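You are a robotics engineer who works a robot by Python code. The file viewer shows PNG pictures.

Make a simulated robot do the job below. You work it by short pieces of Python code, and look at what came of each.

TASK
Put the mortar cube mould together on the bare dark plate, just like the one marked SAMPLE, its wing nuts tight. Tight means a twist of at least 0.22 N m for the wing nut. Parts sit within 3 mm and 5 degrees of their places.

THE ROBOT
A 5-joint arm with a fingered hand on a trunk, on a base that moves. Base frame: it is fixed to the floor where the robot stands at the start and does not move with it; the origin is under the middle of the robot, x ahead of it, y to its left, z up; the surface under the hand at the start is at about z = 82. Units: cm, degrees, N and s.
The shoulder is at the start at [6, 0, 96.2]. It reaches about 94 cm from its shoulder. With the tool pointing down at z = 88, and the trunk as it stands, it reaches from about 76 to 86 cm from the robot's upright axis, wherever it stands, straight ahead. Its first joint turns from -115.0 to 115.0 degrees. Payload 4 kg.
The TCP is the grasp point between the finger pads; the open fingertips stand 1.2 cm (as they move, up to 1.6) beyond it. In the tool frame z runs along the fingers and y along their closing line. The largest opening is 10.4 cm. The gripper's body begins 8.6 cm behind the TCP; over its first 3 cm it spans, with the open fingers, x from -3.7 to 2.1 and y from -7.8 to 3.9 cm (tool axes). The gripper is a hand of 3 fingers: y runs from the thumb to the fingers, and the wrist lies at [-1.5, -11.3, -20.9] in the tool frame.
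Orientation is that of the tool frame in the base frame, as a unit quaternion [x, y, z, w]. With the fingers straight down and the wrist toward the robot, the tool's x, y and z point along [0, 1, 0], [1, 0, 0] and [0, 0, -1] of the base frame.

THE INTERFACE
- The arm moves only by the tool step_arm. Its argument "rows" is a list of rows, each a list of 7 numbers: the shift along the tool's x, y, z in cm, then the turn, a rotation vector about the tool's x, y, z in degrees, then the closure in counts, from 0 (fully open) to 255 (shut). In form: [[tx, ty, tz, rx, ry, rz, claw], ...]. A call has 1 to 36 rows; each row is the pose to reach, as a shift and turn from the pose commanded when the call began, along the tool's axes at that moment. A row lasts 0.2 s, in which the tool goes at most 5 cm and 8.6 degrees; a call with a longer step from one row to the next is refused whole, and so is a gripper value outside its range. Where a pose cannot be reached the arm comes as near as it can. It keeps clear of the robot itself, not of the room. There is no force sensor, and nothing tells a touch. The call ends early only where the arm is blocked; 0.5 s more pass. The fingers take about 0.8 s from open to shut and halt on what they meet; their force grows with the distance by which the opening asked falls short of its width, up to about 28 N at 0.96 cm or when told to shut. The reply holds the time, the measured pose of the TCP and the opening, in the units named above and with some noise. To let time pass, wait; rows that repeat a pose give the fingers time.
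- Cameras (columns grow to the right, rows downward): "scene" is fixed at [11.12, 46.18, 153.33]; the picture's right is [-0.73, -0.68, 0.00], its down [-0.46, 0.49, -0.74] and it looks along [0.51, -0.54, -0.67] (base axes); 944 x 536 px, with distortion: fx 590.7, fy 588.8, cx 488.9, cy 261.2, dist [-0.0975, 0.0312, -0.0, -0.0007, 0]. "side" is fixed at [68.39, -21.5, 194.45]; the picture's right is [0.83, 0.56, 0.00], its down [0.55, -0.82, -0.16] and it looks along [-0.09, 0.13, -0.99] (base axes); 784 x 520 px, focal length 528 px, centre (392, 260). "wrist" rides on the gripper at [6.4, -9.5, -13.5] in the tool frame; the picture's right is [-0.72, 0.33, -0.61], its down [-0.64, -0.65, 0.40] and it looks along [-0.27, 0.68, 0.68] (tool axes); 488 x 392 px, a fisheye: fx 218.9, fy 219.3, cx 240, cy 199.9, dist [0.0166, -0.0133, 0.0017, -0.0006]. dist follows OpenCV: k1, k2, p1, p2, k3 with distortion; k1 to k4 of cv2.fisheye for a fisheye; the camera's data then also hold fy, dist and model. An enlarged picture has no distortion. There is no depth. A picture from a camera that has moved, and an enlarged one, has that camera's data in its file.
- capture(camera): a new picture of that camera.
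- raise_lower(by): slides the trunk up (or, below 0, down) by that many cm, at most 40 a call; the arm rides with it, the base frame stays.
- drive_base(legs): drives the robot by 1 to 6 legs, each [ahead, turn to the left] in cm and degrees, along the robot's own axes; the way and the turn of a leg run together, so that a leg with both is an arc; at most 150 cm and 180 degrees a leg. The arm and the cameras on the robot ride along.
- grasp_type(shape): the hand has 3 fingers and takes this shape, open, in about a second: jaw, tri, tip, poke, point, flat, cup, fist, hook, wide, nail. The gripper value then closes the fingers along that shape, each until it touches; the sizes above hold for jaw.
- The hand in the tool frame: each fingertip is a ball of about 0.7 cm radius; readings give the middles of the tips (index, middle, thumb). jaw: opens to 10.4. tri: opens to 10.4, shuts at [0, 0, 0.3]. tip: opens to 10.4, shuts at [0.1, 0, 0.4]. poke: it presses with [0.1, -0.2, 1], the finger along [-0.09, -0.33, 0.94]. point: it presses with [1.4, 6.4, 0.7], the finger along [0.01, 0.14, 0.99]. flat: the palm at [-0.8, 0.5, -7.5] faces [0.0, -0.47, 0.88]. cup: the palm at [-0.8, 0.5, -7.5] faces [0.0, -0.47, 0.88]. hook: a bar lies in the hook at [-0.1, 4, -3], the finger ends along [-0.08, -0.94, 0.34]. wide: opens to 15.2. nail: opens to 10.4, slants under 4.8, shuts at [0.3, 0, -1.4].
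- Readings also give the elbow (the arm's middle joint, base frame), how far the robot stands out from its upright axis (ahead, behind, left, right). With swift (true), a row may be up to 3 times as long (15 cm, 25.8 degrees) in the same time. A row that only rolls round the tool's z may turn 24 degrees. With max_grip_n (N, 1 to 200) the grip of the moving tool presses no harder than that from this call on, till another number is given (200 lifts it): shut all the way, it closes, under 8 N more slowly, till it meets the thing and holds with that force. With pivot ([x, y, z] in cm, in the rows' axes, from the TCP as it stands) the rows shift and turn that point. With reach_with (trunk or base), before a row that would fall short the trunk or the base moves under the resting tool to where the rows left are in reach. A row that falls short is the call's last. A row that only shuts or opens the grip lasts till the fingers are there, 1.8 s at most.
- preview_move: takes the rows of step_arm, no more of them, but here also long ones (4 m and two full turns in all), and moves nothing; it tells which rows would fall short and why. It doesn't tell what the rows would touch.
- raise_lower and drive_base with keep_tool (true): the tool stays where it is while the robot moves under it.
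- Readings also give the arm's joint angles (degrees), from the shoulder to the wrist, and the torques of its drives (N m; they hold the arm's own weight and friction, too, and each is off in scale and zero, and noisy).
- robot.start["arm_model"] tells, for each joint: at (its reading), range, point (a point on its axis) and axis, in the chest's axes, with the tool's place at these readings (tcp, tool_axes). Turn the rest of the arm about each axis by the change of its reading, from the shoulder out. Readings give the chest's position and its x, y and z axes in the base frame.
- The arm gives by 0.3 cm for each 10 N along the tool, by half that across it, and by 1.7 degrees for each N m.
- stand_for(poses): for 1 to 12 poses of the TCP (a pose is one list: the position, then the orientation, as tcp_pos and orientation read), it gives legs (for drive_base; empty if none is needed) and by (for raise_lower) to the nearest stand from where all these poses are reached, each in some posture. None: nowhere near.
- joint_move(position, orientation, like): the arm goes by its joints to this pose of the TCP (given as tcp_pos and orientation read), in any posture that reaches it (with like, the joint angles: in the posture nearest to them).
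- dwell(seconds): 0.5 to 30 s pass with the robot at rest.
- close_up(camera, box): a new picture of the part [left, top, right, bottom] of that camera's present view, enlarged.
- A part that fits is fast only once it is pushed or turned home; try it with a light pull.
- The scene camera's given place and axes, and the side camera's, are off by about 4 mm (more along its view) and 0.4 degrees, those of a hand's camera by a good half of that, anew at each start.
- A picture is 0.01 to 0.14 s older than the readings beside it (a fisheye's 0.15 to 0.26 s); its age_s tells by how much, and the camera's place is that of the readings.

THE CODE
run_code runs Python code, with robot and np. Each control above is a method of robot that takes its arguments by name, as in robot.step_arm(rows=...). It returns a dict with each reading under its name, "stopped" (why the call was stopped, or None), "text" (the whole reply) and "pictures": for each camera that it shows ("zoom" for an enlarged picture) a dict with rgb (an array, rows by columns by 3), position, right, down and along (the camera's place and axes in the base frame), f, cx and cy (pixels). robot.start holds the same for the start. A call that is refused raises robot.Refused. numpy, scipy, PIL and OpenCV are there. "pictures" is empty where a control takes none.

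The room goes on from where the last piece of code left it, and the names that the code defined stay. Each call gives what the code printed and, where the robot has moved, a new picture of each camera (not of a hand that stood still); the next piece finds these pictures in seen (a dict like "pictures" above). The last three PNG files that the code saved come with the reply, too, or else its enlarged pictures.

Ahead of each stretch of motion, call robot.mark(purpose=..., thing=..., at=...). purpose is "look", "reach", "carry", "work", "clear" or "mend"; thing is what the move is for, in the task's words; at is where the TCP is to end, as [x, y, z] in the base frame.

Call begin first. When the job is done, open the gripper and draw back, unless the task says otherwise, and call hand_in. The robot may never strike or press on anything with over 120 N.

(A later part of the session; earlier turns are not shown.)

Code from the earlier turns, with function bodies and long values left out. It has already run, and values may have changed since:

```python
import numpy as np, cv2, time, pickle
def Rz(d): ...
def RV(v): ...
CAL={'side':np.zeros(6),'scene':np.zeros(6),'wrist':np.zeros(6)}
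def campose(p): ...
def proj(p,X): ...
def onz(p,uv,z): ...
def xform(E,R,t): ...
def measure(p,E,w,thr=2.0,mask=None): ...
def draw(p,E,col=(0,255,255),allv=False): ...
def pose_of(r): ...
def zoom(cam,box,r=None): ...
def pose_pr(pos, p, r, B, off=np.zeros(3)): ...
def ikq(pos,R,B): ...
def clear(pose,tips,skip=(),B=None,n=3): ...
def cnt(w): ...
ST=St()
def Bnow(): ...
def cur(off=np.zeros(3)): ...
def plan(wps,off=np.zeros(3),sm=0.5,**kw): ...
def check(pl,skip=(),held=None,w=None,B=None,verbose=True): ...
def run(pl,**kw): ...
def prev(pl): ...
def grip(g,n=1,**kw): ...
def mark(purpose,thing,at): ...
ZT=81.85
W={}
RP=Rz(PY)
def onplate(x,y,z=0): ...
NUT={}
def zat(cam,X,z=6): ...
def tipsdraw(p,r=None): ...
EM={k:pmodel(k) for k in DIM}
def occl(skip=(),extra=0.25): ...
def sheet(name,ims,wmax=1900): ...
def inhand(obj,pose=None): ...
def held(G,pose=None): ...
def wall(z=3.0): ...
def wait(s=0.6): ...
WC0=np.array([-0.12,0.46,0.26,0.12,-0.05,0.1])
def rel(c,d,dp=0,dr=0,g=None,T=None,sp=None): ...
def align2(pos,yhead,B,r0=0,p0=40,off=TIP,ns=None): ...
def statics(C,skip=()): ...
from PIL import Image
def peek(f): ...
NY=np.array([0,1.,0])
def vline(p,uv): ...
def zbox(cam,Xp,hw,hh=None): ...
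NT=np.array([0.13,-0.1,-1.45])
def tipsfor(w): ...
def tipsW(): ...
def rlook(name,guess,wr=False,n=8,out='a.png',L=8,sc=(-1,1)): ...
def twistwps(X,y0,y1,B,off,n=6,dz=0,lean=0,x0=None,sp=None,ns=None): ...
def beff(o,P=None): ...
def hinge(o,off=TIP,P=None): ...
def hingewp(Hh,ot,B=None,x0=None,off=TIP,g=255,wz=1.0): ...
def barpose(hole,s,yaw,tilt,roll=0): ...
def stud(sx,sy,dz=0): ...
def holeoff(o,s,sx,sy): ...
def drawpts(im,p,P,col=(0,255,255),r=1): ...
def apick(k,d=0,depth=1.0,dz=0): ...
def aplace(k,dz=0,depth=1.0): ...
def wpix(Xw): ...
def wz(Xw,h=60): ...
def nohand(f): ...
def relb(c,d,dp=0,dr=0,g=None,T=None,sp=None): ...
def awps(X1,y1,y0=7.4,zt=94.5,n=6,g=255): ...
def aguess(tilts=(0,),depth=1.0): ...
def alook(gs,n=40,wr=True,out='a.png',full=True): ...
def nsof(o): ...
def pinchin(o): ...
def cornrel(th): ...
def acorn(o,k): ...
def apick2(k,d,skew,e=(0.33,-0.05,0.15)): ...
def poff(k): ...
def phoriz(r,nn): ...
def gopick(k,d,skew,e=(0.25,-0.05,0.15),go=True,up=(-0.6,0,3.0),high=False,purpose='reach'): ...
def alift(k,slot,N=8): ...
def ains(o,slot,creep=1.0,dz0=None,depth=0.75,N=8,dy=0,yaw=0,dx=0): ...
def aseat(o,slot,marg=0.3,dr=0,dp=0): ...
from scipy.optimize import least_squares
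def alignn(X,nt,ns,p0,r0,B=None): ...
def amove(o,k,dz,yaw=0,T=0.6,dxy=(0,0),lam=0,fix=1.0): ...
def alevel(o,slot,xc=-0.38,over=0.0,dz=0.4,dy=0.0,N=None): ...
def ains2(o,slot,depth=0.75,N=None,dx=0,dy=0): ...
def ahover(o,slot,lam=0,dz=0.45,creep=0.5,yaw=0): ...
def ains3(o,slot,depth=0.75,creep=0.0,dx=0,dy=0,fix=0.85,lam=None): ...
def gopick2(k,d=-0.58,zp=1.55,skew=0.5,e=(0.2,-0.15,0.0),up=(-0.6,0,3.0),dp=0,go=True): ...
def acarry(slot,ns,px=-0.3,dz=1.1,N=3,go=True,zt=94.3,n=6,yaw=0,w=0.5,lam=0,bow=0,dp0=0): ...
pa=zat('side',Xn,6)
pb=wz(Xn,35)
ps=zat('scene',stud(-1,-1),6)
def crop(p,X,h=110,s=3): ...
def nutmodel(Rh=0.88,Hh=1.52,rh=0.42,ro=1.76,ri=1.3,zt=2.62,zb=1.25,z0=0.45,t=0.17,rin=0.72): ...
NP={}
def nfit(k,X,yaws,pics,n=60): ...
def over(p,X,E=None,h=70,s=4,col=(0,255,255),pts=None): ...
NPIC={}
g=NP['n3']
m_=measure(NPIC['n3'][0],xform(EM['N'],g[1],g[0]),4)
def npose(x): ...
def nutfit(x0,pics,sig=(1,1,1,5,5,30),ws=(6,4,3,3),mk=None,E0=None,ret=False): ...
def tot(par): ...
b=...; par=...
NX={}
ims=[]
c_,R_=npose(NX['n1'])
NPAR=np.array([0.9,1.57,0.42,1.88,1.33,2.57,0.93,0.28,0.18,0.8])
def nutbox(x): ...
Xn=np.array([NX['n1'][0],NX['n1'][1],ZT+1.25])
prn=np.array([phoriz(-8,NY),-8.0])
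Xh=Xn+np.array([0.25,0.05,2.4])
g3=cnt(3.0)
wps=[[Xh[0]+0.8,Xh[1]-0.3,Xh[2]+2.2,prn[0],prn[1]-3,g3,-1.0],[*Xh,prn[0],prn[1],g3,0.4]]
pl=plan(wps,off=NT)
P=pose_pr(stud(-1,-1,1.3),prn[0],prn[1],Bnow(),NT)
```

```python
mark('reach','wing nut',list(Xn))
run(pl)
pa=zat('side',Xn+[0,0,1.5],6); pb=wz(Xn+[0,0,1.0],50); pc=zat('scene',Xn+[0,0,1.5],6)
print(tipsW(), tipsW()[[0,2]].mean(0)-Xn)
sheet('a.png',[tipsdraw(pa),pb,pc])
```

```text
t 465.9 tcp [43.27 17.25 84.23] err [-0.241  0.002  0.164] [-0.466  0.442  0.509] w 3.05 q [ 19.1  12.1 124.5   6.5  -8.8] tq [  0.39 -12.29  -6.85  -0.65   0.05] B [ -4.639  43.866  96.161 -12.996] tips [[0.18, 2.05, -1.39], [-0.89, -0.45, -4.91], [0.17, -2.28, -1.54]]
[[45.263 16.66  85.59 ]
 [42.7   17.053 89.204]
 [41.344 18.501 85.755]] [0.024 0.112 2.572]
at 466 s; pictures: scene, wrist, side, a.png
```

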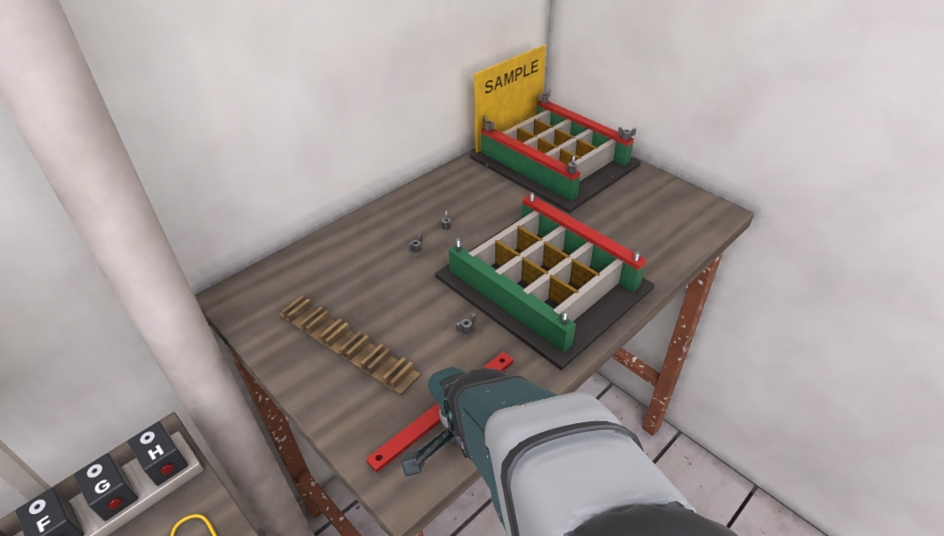

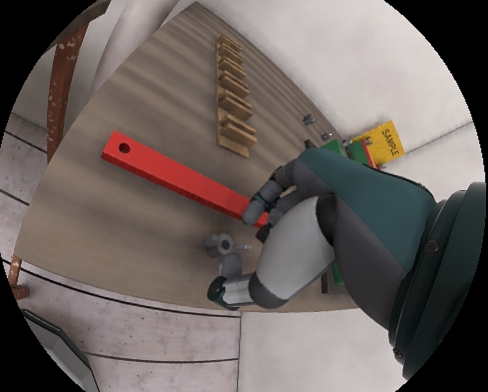

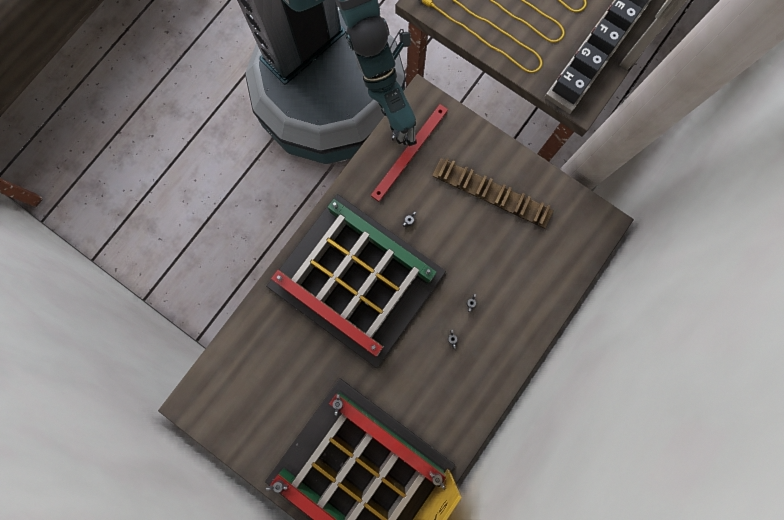

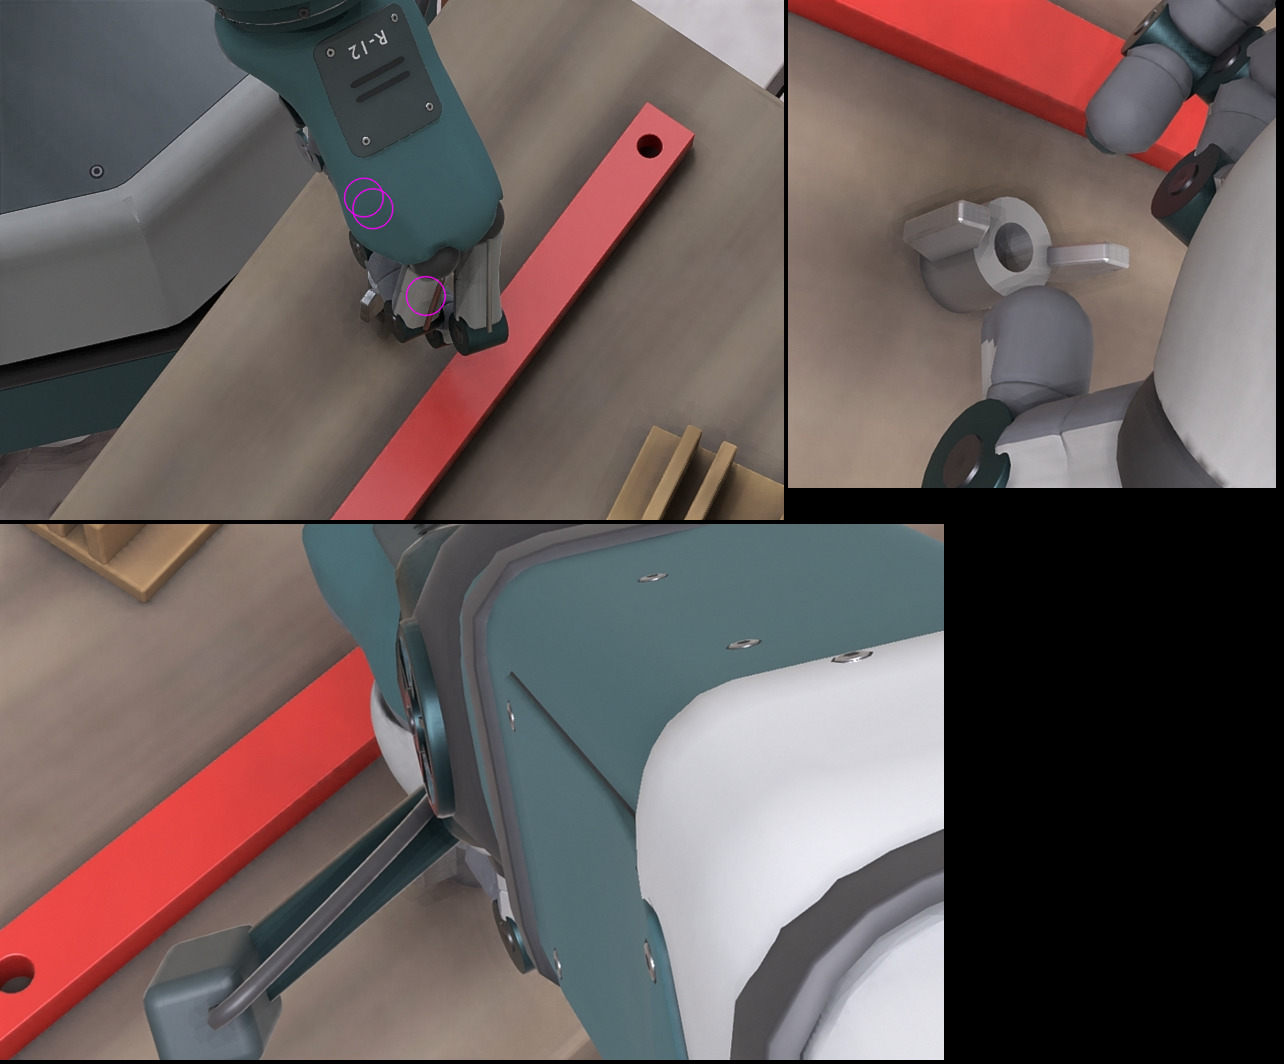

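```python
def wcalib(pics_,E,sig=(0.5,0.4),ws=(14,10,6,4,3),mk=None):
    """fit CAL['wrist'] to known world edges E"""
    x0=WC0.copy(); x=x0.copy(); sg=np.array([sig[0]]*3+[sig[1]]*3)
    for w in ws:
        CAL['wrist']=x.copy(); M=[(p,)+measure(p,E,w,2.0,mk) for p in pics_]
        def f(y):
            CAL['wrist']=y.copy()
            return np.concatenate([((proj(p,E[i,:3])-q)*n).sum(1) for p,i,q,n in M if len(i)]+[(y-x0)/sg])
        s=least_squares(f,x,loss='cauchy',f_scale=1.0,x_scale=[.1]*3+[.3]*3,max_nfev=15); x=s.x
    CAL['wrist']=x.copy(); r=s.fun[:-6]; print(' wcal',np.round(x,3),len(r),round(float(np.mean(np.abs(r)<1.5)),2))
    return x
c_,R_=npose(NX['n1'])
pb2=wz(W['R1'][0]+[0,7,0],70)
WC0[:]=[-0.19,0.3,0.25,0.1,0.1,0.15]
E=np.vstack([xform(EM['N'],R_,c_),xform(EM['R'],W['R1'][1],W['R1'][0])])
mk=occl(('n1','R1'))
x=wcalib([pb,pb2],E,mk=mk,ws=(24,16,10,6,4,3))
sheet('a.png',[draw(pb,E),draw(pb2,E),tipsdraw(pb)])
t=tipsW()
for px,tt in (((340,112),t[0]),((250,340),t[2])):
    print([np.round(onz(pb,np.array([px],float),tt[2]+dz)-tt,2) for dz in (0,-0.2)])
print(pose_of(ST.last)[1]@x[:3])
```

```text
wcal [0.071 0.279 0.383 0.101 0.174 0.122] 384 0.9
Traceback (most recent call last):
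  File "code204", line 21, in <module>
    print([np.round(onz(pb,np.array([px],float),tt[2]+dz)-tt,2) for dz in (0,-0.2)])
                    ~~~^^^^^^^^^^^^^^^^^^^^^^^^^^^^^^^^^^
IndexError: index 1 is out of bounds for axis 0 with size 1
at 466 s; pictures: a.png
```

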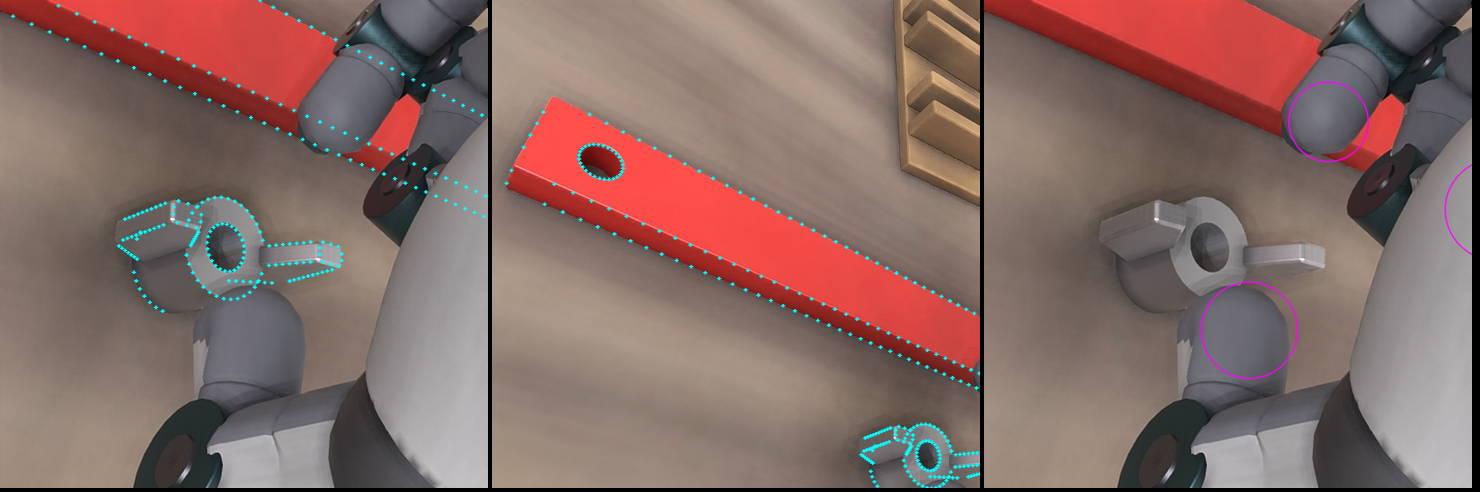

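```python
c=cur(NT)
pl=plan([relb(c,(-0.02,-0.15,-1.0),T=0.4),relb(c,(-0.03,-0.17,-2.55),T=0.7)],off=NT)
run(pl)
print(tipsW()[[0,2]].mean(0)-Xn)
grip(255,max_grip_n=5)
wait(0.5)
pb=wz(Xn+[0,0,0.3],45); pb2=wz(W['R1'][0]+[0,7,0],70)
ER=xform(EM['R'],W['R1'][1],W['R1'][0])
WC0[:]=x
mk=occl(('n1','R1'))
x=wcalib([pb,pb2],ER,mk=mk,sig=(0.1,0.15))
xn,sc,n=nutfit(NX['n1'],[pb],sig=(1,1,0.05,3,3,30),ret=True,ws=(8,6,4,3)); print(np.round(xn,2),sc,n,tipsW())
c_,R_=npose(xn)
sheet('a.png',[draw(pb,xform(EM['N'],R_,c_)),draw(pb2,ER),tipsdraw(pb)])
```

```text
t 467.8 tcp [43.37 16.99 81.98] err [-0.11  -0.088  0.464] [-0.253  0.301  0.442] w 3.05 q [ 19.4  15.  125.4   2.4  -8.7] tq [ 0.19 -8.34 -2.64  0.47  0.04] B [ -4.64   43.866  96.161 -12.996] tips [[0.19, 2.22, -1.39], [-0.9, -0.41, -4.78], [0.18, -2.34, -1.53]]
[ 0.175 -0.168  0.317]
t 469.5 tcp [43.16 17.03 81.95] err [-0.32  -0.048  0.434] [-0.156  0.362  0.438] w 1.21 q [ 19.4  15.1 125.5   2.3  -8.6] tq [  0.   -10.77  -4.11  -0.08   0.11] B [ -4.64   43.866  96.162 -12.996] tips [[0.28, 1.16, -1.44], [-0.85, -0.41, -5.43], [0.33, -1.48, -1.51]]
t 470.0 tcp [43.16 17.04 81.95] err [-0.32  -0.038  0.434] [-0.156  0.362  0.438] w 1.2 q [ 19.4  15.1 125.5   2.3  -8.6] tq [  0.16 -10.52  -4.66  -0.14   0.09] B [ -4.641  43.866  96.162 -12.996] tips [[0.28, 1.16, -1.44], [-0.95, -0.31, -5.65], [0.33, -1.48, -1.51]]
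 wcal [0.022 0.214 0.42  0.061 0.098 0.098] 139 0.99
[43.19 17.6  81.85  0.35 -1.29 87.88] 78.6305757858043 112 [[44.389 16.909 83.354]
 [42.714 16.763 87.664]
 [42.027 18.09  83.431]]
at 470 s; pictures: scene, wrist, side, a.png
```

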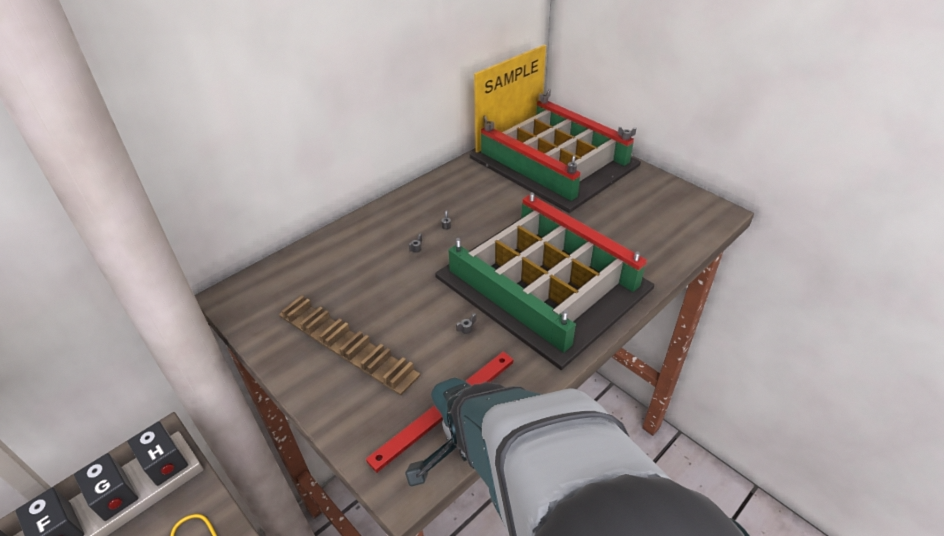

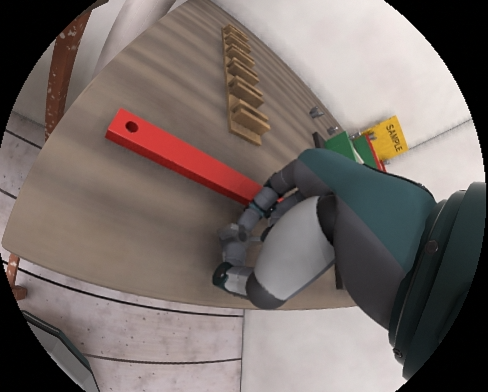

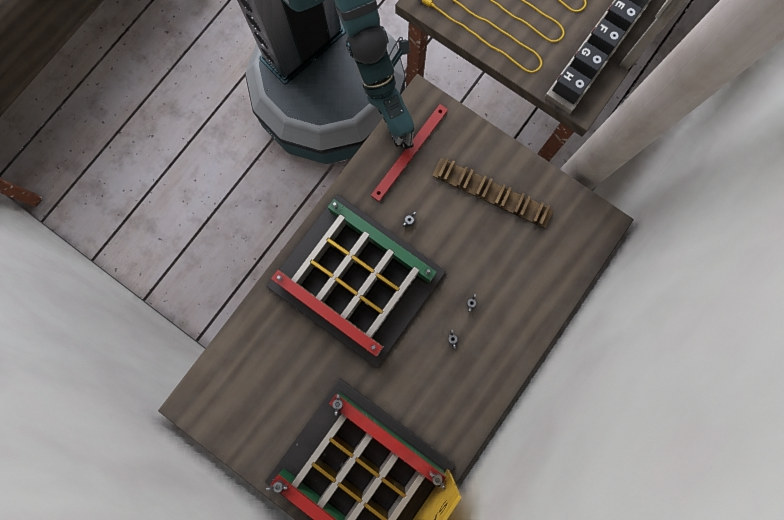

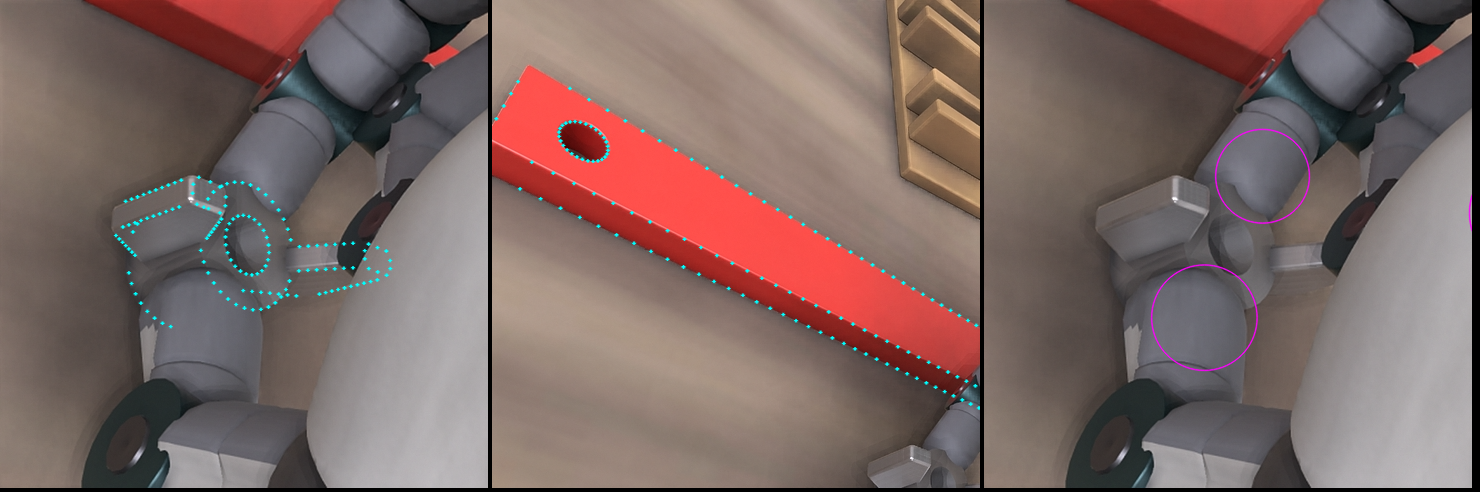

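```python
Pg=pose_of(ST.last); Cg=campose(pb); og=npose(xn)
mark('carry','wing nut',list(stud(-1,-1,1.2)))
c=cur(NT)
run(plan([relb(c,(0,0,0.7),T=0.5),relb(c,(0,0,2.0),T=0.5)],off=NT))
wait(0.5)
Pn=pose_of(ST.last); d=Pn[0]-Pg[0]
pb=wz(Xn+d+[0,0,0.3],45); pb2=wz(W['R1'][0]+[0,7,0],70)
WC0[:]=x; mk=occl(('n1','R1'))
x=wcalib([pb,pb2],ER,mk=mk,sig=(0.1,0.15))
x0=xn.copy(); x0[:3]+=d
xn2,sc,n=nutfit(x0,[pb],sig=(0.3,0.3,0.15,5,5,30),ret=True,ws=(10,6,4,3)); print(np.round(xn2,2),np.round(xn2-x0,2),sc,n)
c_,R_=npose(xn2)
sheet('a.png',[draw(pb,xform(EM['N'],R_,c_)),draw(pb2,ER),pb])
```

```text
t 471.8 tcp [43.31 17.06 83.81] err [-0.17  -0.018  0.294] [-0.219  0.452  0.277] w 1.1 q [ 19.4  12.8 124.7   5.6  -8.7] tq [  0.31 -12.59  -7.08  -0.66   0.08] B [ -4.641  43.865  96.162 -12.996] tips [[0.31, 1.18, -1.33], [-0.9, -0.28, -5.71], [0.33, -1.48, -1.51]]
t 472.3 tcp [43.31 17.06 83.81] err [-0.17  -0.018  0.294] [-0.219  0.452  0.277] w 1.1 q [ 19.4  12.8 124.7   5.6  -8.7] tq [  0.51 -12.3   -6.79  -0.77   0.08] B [ -4.641  43.865  96.163 -12.996] tips [[0.31, 1.18, -1.33], [-0.9, -0.28, -5.71], [0.33, -1.48, -1.51]]
 wcal [0.034 0.228 0.271 0.045 0.142 0.244] 160 0.99
[43.08 17.73 83.74  1.98  1.22 88.82] [-0.26  0.11  0.03  1.63  2.51  0.94] 78.06598221427402 114
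at 472 s; pictures: scene, wrist, side, a.png
```

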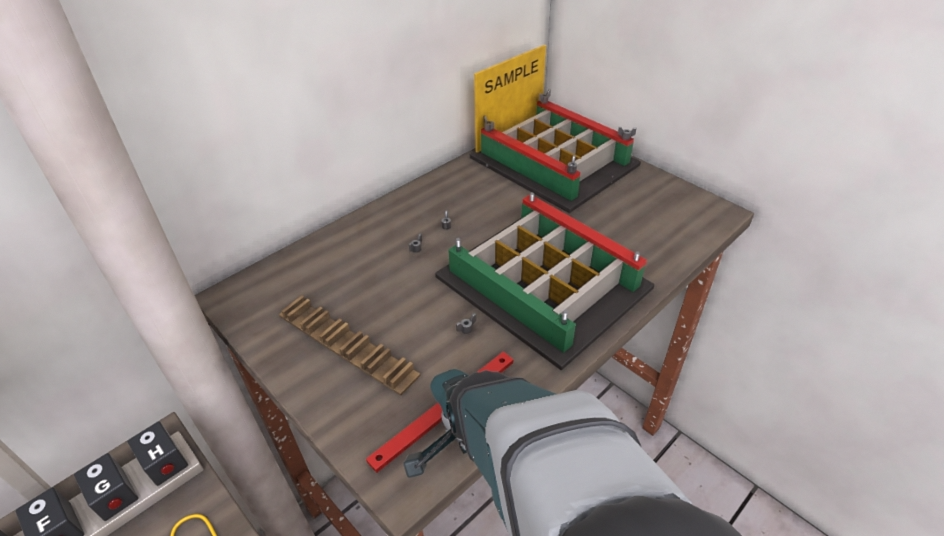

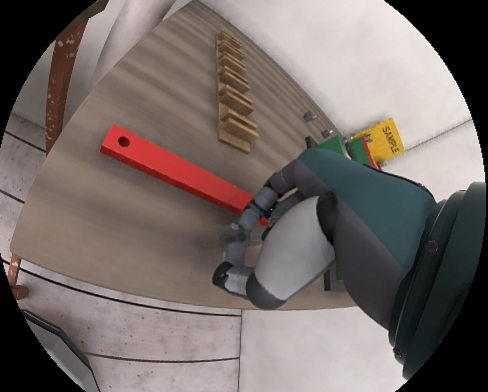

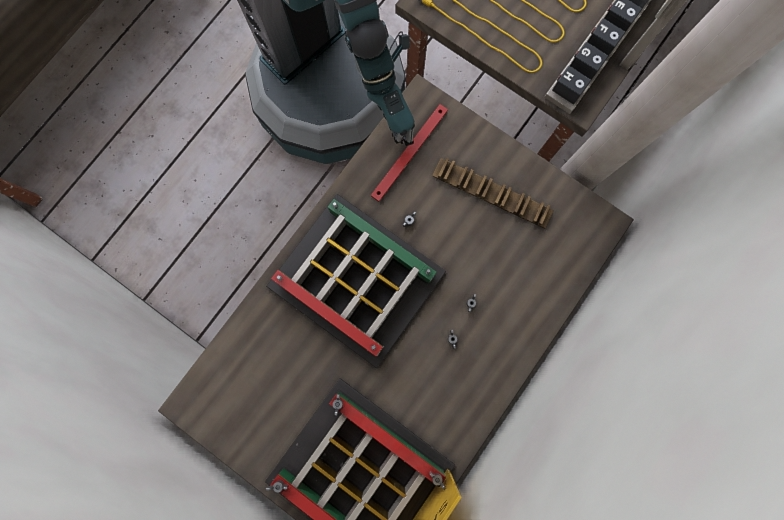

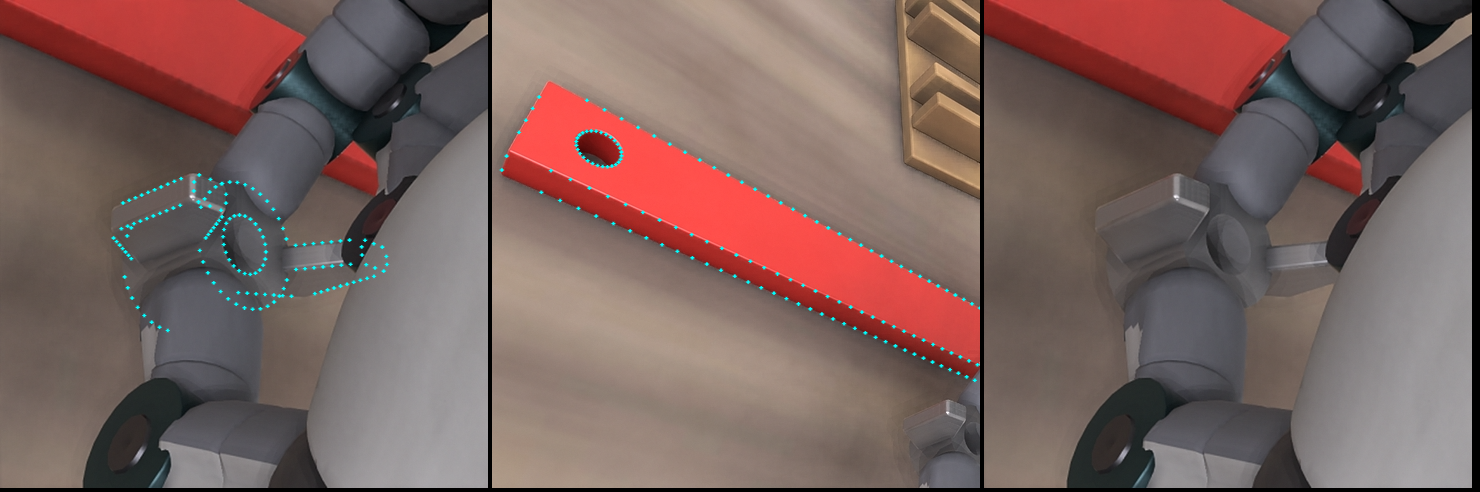

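```python
GN=(Pg[1].T@(og[0]-Pg[0]),Pg[1].T@og[1]); print(GN[0])
NB=GN[0]+np.array([0,0,-0.28])   # nut bottom centre against the commanded pose
c=cur(NB); print(c)
S=stud(-1,-1); Xh=S+np.array([-0.05,0.3,0.7])
wps=[[c[0],c[1]-1.5,c[2]+4.5,c[3],c[4],255],[43.0,4,92.6,c[3],c[4],255],[42.4,-12,92.8,c[3],c[4],255],[Xh[0],Xh[1]+1.0,Xh[2]+0.9,c[3],c[4],255],[*Xh,c[3],c[4],255,0.4]]
W.pop('n1',None)
pl=plan(wps,off=NB); check(pl); prev(pl)
run(pl); wait(0.5)
Pn=pose_of(ST.last); on=(Pn[0]+Pn[1]@GN[0],Pn[1]@GN[1]); print(on[0]-S)
pa=zat('side',S+[0,0,1.5],6); pc=zat('scene',S+[0,0,1.5],6); pb=wz(S+[0,0,1.0],45)
sheet('a.png',[pa,pc,pb])
```

```text
[ 0.525 -0.216  0.057]
[43.521 17.66  83.694 37.269 -7.998]
rows 16 joint margin 23.0 q_end [46.29  56.769 38.743 47.223 -7.998] hand [(1.2, 'sNR', 15), (2.48, 'R1', 0), (2.66, 'R2', 15), (2.8, 'sNL', 8), (3.05, 'table', 0)] held []
every row is in reach
t 476.0 tcp [ 41.61 -23.56  91.42] err [ 0.016 -0.035  0.443] [-0.05   0.358  0.492] w 1.06 q [46.3 57.1 37.4 48.4 -8.6] tq [  0.29 -23.47  -8.82  -0.63   0.09] B [ -4.641  43.865  96.163 -12.996] tips [[0.31, 1.18, -1.33], [-0.9, -0.28, -5.71], [0.18, -1.46, -1.51]]
t 476.5 tcp [ 41.63 -23.56  91.37] err [ 0.036 -0.035  0.393] [-0.05   0.358  0.492] w 1.06 q [46.3 57.2 37.3 48.5 -8.6] tq [  0.49 -24.83  -8.28  -0.77   0.08] B [ -4.641  43.864  96.163 -12.996] tips [[0.31, 1.18, -1.33], [-0.9, -0.28, -5.71], [0.18, -1.46, -1.51]]
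[-0.038  0.253  0.812]
at 476 s; pictures: scene, wrist, side, a.png
```

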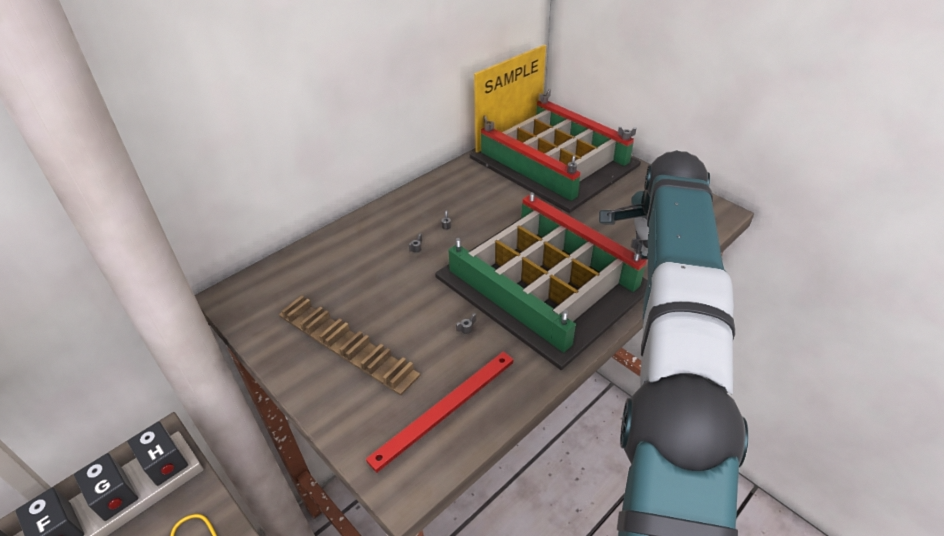

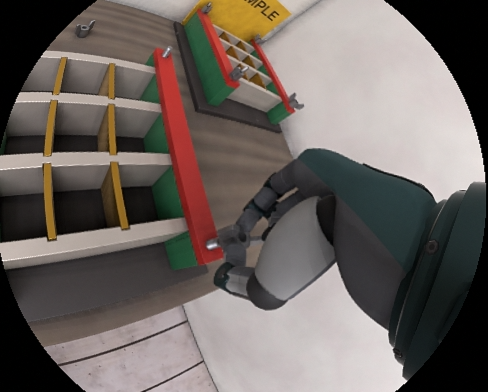

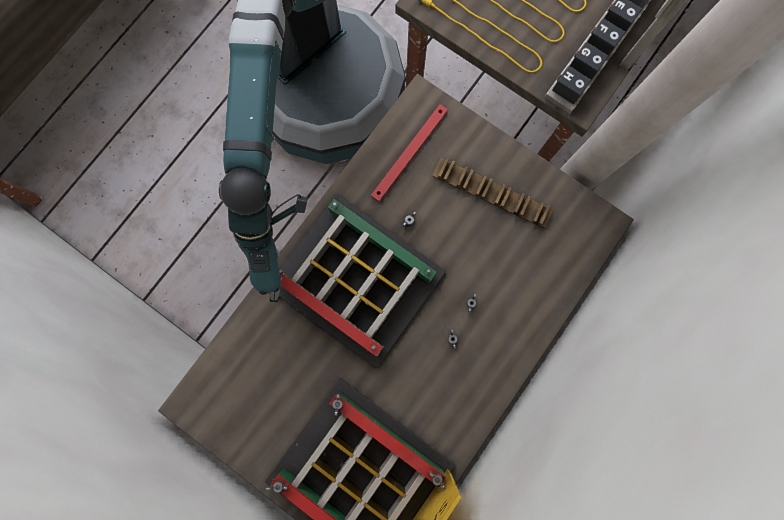

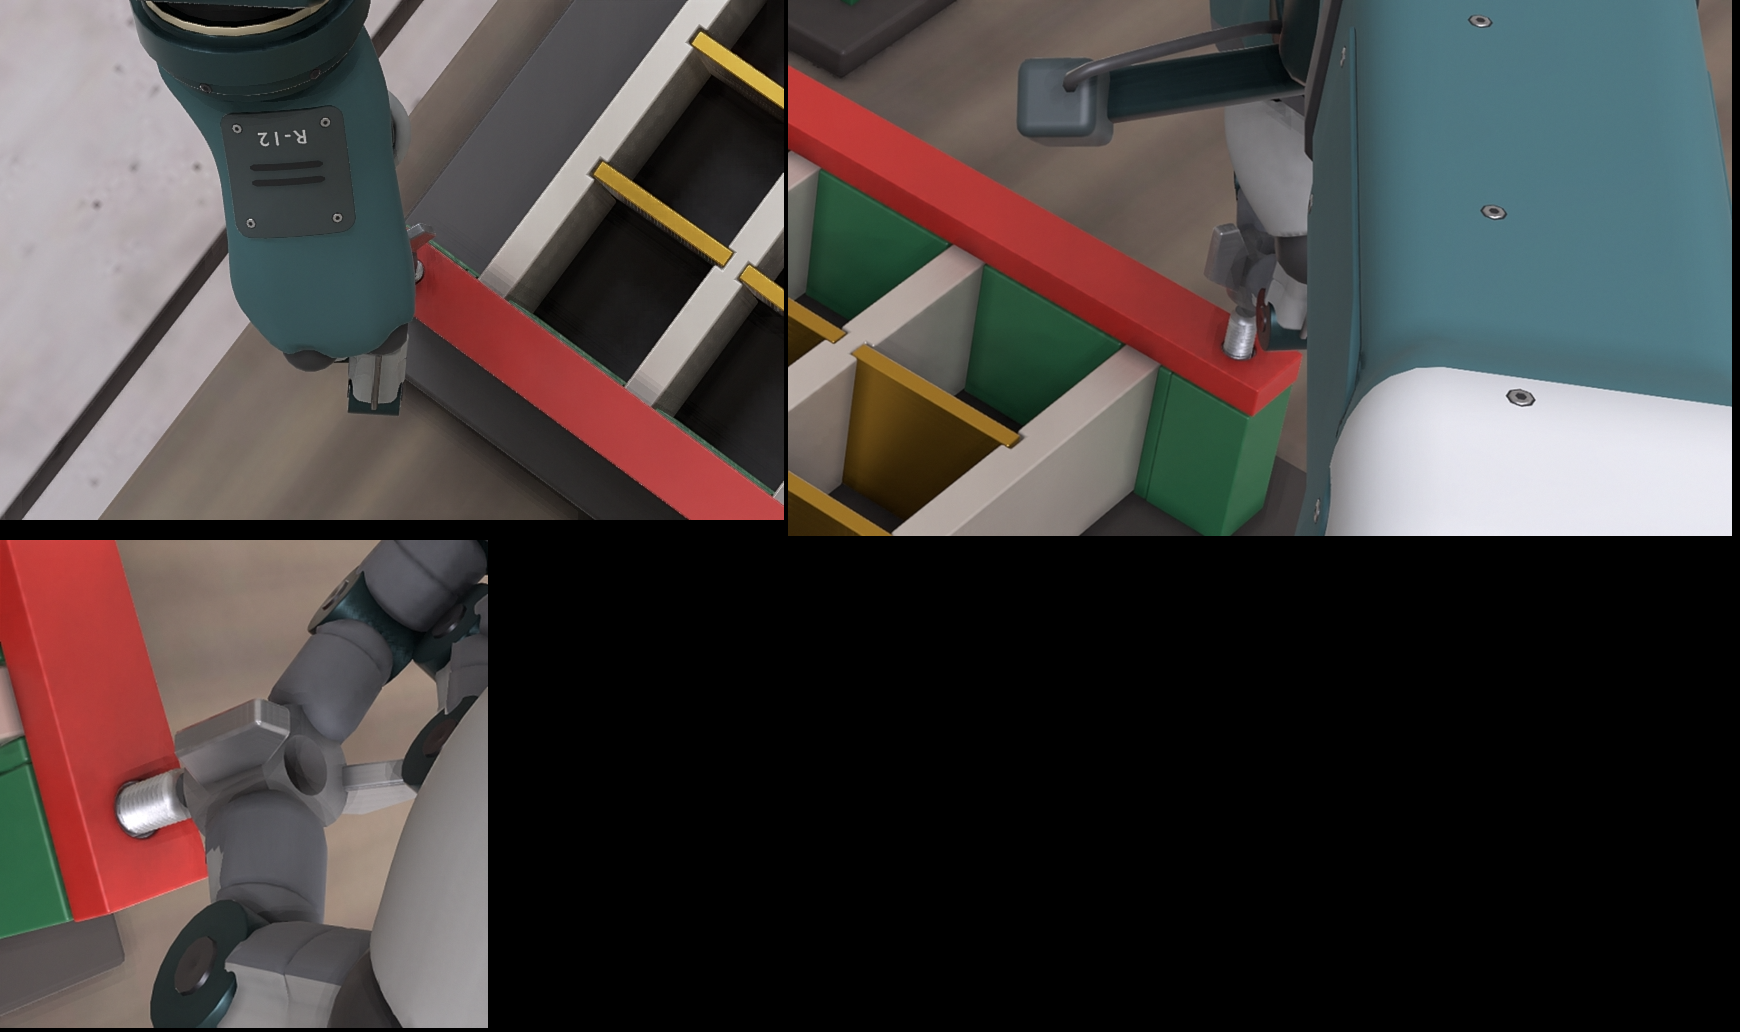

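```python
def xof(o):
    z=o[1][:,2]; Rt=RV(np.degrees(np.cross([0,0,1.],z)*np.arccos(np.clip(z[2],-1,1))/max(np.hypot(z[0],z[1]),1e-9)))
    rv_=np.degrees(np.cross([0,0,1.],z)*np.arccos(np.clip(z[2],-1,1))/max(np.hypot(z[0],z[1]),1e-9))
    Rz_=Rt.T@o[1]; return np.array([*o[0],rv_[0],rv_[1],np.degrees(np.arctan2(Rz_[1,0],Rz_[0,0]))])
def wstat(pb,extra=()):
    ps=[pb]+list(extra)
    C=campose(pb)[0]; E=statics(C); mk=occl()
    return wcalib(ps,E,mk=mk,ws=(16,10,6,4,3),sig=(0.3,0.3)),E
pe=[zoom('wrist',(40,90,220,270),ST.last),zoom('wrist',(100,30,240,170),ST.last)]
WC0[:]=[-0.1,0.45,0.3,0.2,0.05,0.2]
x,Es=wstat(pb,pe); WC0[:]=x
Cn=campose(pb)
# nut carried rigidly with the camera since the pick
def camT(C): return C[0],C[1]
oc=(Cn[0]+Cn[1].T@(Cg[1]@(og[0]-Cg[0])),None)
print('rigid (zoom frames differ) skip')
Pn=pose_of(ST.last); e_now=Pn[1]@x[:3]; print(e_now)
x0=xof(on); x0[:3]+=Pn[1]@(x[:3]-np.array([0.022,0.214,0.42]))+Pn[1]@np.cross(np.radians(x[3:]-np.array([0.061,0.098,0.098])),GN[0]-np.array([6.4,-9.5,-13.5]))
print('predicted',np.round(x0,2),np.round(RP.T@(x0[:3]-S),2))
mk=occl((),-0.15)
res=[]
rng=np.random.default_rng(0)
for i in range(12):
    xs=x0+rng.normal(0,1,6)*[0.1,0.1,0.1,2,2,2]*(i>0)
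    xn,sc,n=nutfit(xs,[pb,pc,pa],sig=(0.3,0.3,0.3,5,5,10),ret=True,ws=(5,4,3),mk=mk); res.append((sc,n,xn))
res.sort(key=lambda t:-t[0])
for sc,n,xn in res[:5]: print(round(sc),n,np.round(RP.T@(xn[:3]-S),2),np.round(xn[3:],1))
xn=res[0][2]; c_,R_=npose(xn); En=xform(EM['N'],R_,c_)
sheet('a.png',[over(pb,c_+[0,0,0.8],En,h=170,s=2),over(pc,c_+[0,0,0.8],En,h=80),over(pa,c_+[0,0,1.5],En,h=80),draw(pe[0],Es[mk(Es,campose(pe[0])[0])] if False else Es)])
```

```text
wcal [-0.225  0.44   0.2    0.149  0.052  0.044] 1374 0.89
rigid (zoom frames differ) skip
[ 0.076 -0.496 -0.181]
predicted [ 41.86 -23.38  91.5   -0.35  -1.34  60.84] [-0.09 -0.06  1.04]
133 194 [-0.23 -0.09  0.76] [ 3.5 -0.4 62.6]
133 194 [-0.23 -0.1   0.76] [ 3.5 -0.2 62.9]
98 173 [-0.32 -0.05  0.8 ] [ 2.4 -1.7 57.7]
82 153 [-0.21 -0.21  1.06] [-1.  -2.  61.5]
73 144 [-0.11  0.03  0.86] [ 4.2 -0.2 59.1]
at 476 s; pictures: a.png
```

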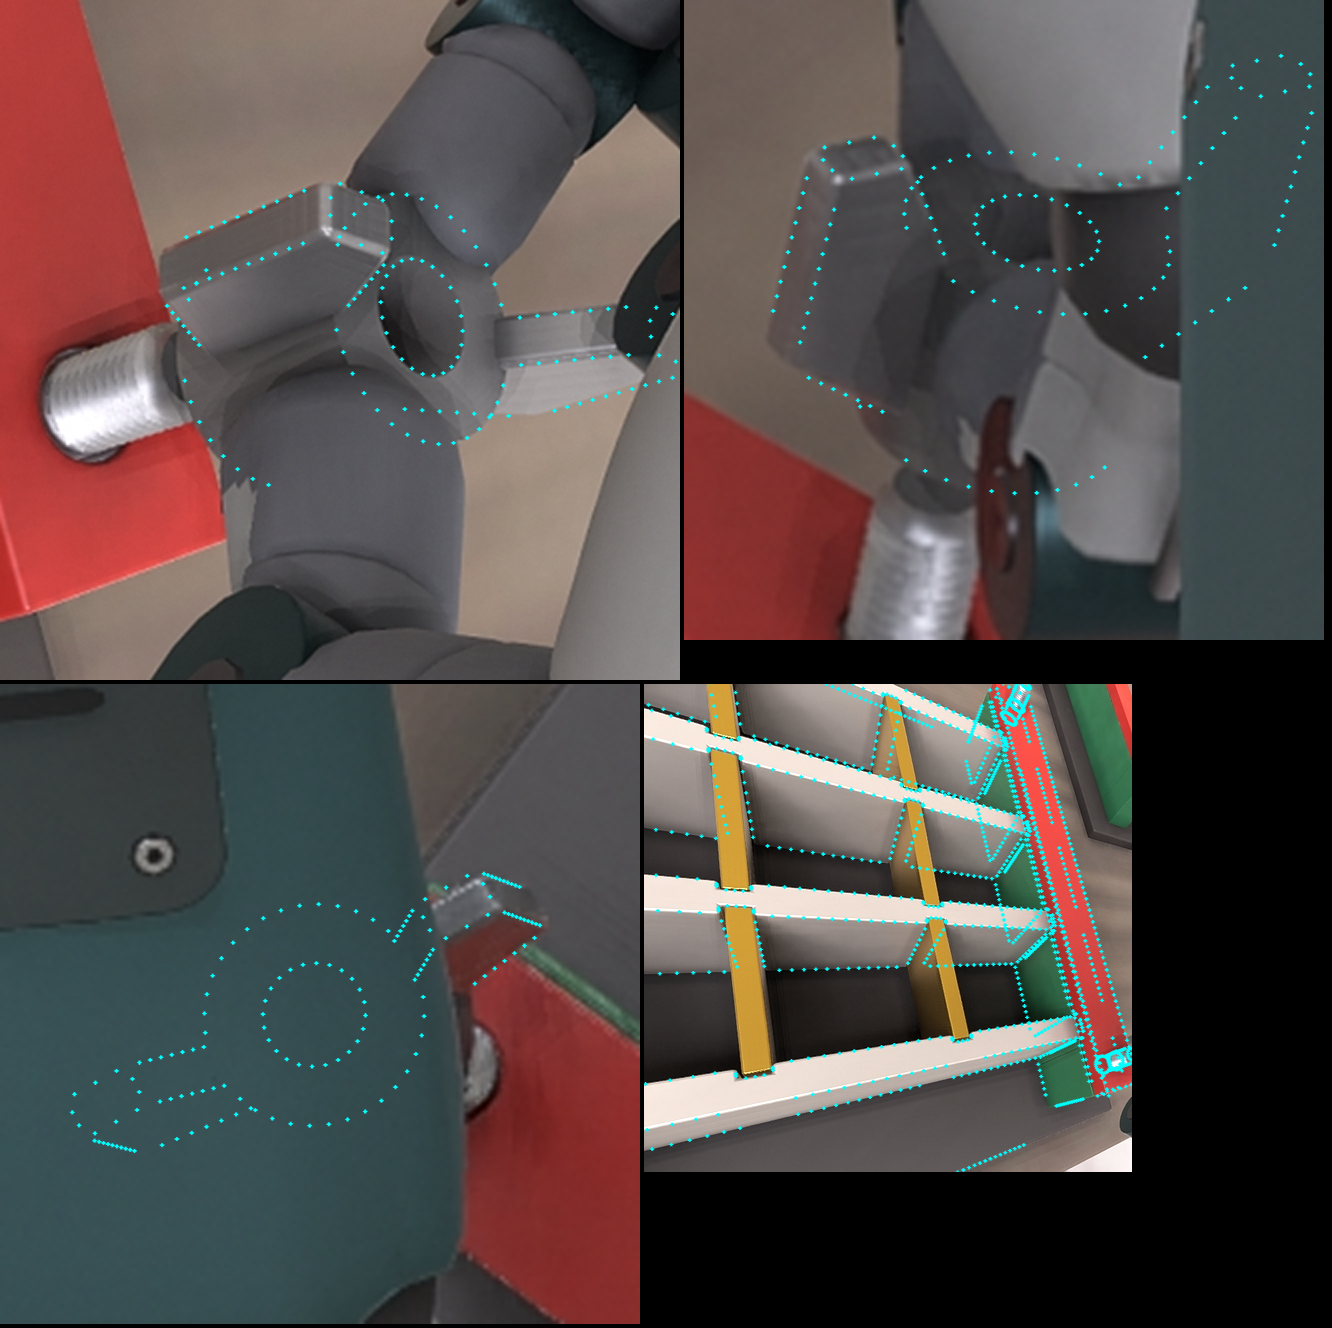

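```python
import inspect
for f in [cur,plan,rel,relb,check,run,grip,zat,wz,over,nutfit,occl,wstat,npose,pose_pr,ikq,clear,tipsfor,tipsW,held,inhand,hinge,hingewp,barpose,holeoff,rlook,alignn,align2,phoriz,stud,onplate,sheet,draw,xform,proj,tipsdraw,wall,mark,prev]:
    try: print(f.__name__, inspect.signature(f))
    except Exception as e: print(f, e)
print(ST.cmd, ST.g)
print(xn, NB, NT)
print(W.keys())
print({k:ST.last[k] for k in ST.last if k not in('pictures','text')})
```

```text
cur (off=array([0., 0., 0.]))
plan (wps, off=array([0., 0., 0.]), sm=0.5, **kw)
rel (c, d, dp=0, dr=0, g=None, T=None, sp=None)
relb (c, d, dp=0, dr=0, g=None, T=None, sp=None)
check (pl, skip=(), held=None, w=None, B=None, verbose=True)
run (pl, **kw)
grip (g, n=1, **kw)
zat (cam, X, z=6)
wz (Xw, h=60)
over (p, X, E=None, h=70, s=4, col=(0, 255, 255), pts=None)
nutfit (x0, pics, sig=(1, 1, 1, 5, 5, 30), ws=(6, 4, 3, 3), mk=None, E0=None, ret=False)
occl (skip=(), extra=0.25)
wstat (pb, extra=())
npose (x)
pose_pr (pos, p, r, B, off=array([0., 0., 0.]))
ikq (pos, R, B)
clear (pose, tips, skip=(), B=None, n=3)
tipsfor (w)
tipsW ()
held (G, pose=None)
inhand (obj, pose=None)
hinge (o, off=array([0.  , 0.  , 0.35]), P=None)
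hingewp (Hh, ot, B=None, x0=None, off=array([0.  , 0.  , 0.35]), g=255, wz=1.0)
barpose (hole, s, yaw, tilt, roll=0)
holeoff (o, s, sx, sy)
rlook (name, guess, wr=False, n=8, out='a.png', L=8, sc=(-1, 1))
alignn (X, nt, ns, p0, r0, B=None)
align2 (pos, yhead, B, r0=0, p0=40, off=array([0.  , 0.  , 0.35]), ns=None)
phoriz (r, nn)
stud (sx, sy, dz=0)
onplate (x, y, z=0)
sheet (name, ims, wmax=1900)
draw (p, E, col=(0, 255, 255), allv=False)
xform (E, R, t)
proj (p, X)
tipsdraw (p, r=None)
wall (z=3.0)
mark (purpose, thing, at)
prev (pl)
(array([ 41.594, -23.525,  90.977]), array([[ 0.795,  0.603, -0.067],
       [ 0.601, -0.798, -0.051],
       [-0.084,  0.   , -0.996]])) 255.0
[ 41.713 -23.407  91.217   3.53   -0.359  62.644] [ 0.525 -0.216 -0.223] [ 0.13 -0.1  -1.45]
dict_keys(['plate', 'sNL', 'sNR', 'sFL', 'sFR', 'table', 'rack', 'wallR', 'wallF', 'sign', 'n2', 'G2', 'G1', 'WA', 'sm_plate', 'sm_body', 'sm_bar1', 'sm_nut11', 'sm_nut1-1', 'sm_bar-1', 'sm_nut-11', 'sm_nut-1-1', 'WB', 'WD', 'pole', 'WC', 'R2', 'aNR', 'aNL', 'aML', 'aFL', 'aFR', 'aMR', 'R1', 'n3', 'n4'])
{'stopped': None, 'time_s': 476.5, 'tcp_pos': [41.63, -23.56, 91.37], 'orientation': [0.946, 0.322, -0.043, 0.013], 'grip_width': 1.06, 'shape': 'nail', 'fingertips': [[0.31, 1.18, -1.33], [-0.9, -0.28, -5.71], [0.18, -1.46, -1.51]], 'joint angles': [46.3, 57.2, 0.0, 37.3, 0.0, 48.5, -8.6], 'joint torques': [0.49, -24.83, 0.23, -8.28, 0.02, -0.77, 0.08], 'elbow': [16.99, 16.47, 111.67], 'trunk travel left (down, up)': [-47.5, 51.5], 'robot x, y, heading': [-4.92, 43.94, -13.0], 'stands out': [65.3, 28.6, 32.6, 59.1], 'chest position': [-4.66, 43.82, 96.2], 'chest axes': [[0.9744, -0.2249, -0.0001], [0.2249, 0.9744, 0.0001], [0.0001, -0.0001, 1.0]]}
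at 476 s; pictures: none, as the robot has not moved
```

```python
S=stud(-1,-1)
print(S)
Rn,tn=npose(xn)
En=xform(EM['N'],Rn,tn)
ps=zat('scene',S+[0,0,1]); pd=zat('side',S+[0,0,1]); pw=wz(S+[0,0,1],45)
from PIL import Image
def big(p,s=1):
    im=Image.fromarray(p['rgb']); return im.resize((im.width*s,im.height*s),Image.LANCZOS)
big(ps).save('a.png'); big(pd).save('b.png'); big(pw,2).save('c.png')
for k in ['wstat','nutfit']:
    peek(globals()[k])
```

```text
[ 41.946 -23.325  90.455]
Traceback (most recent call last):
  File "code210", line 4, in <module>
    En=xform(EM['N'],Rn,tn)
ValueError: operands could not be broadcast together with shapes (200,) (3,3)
at 476 s; pictures: none, as the robot has not moved
```

```python
print(npose(xn))
ps=zat('scene',S+[0,0,1]); pd=zat('side',S+[0,0,1]); pw=wz(S+[0,0,1],45)
from PIL import Image
def big(p,s=1):
    im=Image.fromarray(p['rgb']); return im.resize((im.width*s,im.height*s),Image.LANCZOS)
big(ps).save('a.png'); big(pd).save('b.png'); big(pw,2).save('c.png')
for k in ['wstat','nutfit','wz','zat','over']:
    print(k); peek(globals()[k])
```

```text
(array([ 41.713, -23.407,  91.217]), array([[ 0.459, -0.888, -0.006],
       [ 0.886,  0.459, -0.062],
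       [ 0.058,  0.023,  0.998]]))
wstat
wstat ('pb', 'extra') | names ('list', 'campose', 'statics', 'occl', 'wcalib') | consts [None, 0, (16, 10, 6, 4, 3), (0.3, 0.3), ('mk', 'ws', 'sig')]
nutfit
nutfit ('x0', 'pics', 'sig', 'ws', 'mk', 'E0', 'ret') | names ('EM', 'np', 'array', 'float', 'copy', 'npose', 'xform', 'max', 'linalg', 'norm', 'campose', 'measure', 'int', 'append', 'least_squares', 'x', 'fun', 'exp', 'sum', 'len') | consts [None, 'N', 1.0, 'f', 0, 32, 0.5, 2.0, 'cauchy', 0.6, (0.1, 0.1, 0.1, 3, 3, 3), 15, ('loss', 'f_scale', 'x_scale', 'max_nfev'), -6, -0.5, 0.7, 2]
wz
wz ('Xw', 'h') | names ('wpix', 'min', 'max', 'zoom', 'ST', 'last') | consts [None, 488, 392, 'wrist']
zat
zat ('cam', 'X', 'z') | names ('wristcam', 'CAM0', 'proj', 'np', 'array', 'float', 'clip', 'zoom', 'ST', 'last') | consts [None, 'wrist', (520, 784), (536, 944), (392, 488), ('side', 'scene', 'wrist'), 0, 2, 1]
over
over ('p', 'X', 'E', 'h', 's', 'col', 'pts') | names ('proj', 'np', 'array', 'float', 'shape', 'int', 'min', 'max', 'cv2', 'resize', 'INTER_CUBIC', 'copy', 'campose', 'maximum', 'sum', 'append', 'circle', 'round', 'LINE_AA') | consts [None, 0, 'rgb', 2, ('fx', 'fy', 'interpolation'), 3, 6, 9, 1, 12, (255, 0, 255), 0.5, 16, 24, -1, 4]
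at 476 s; pictures: a.png, b.png, c.png
```

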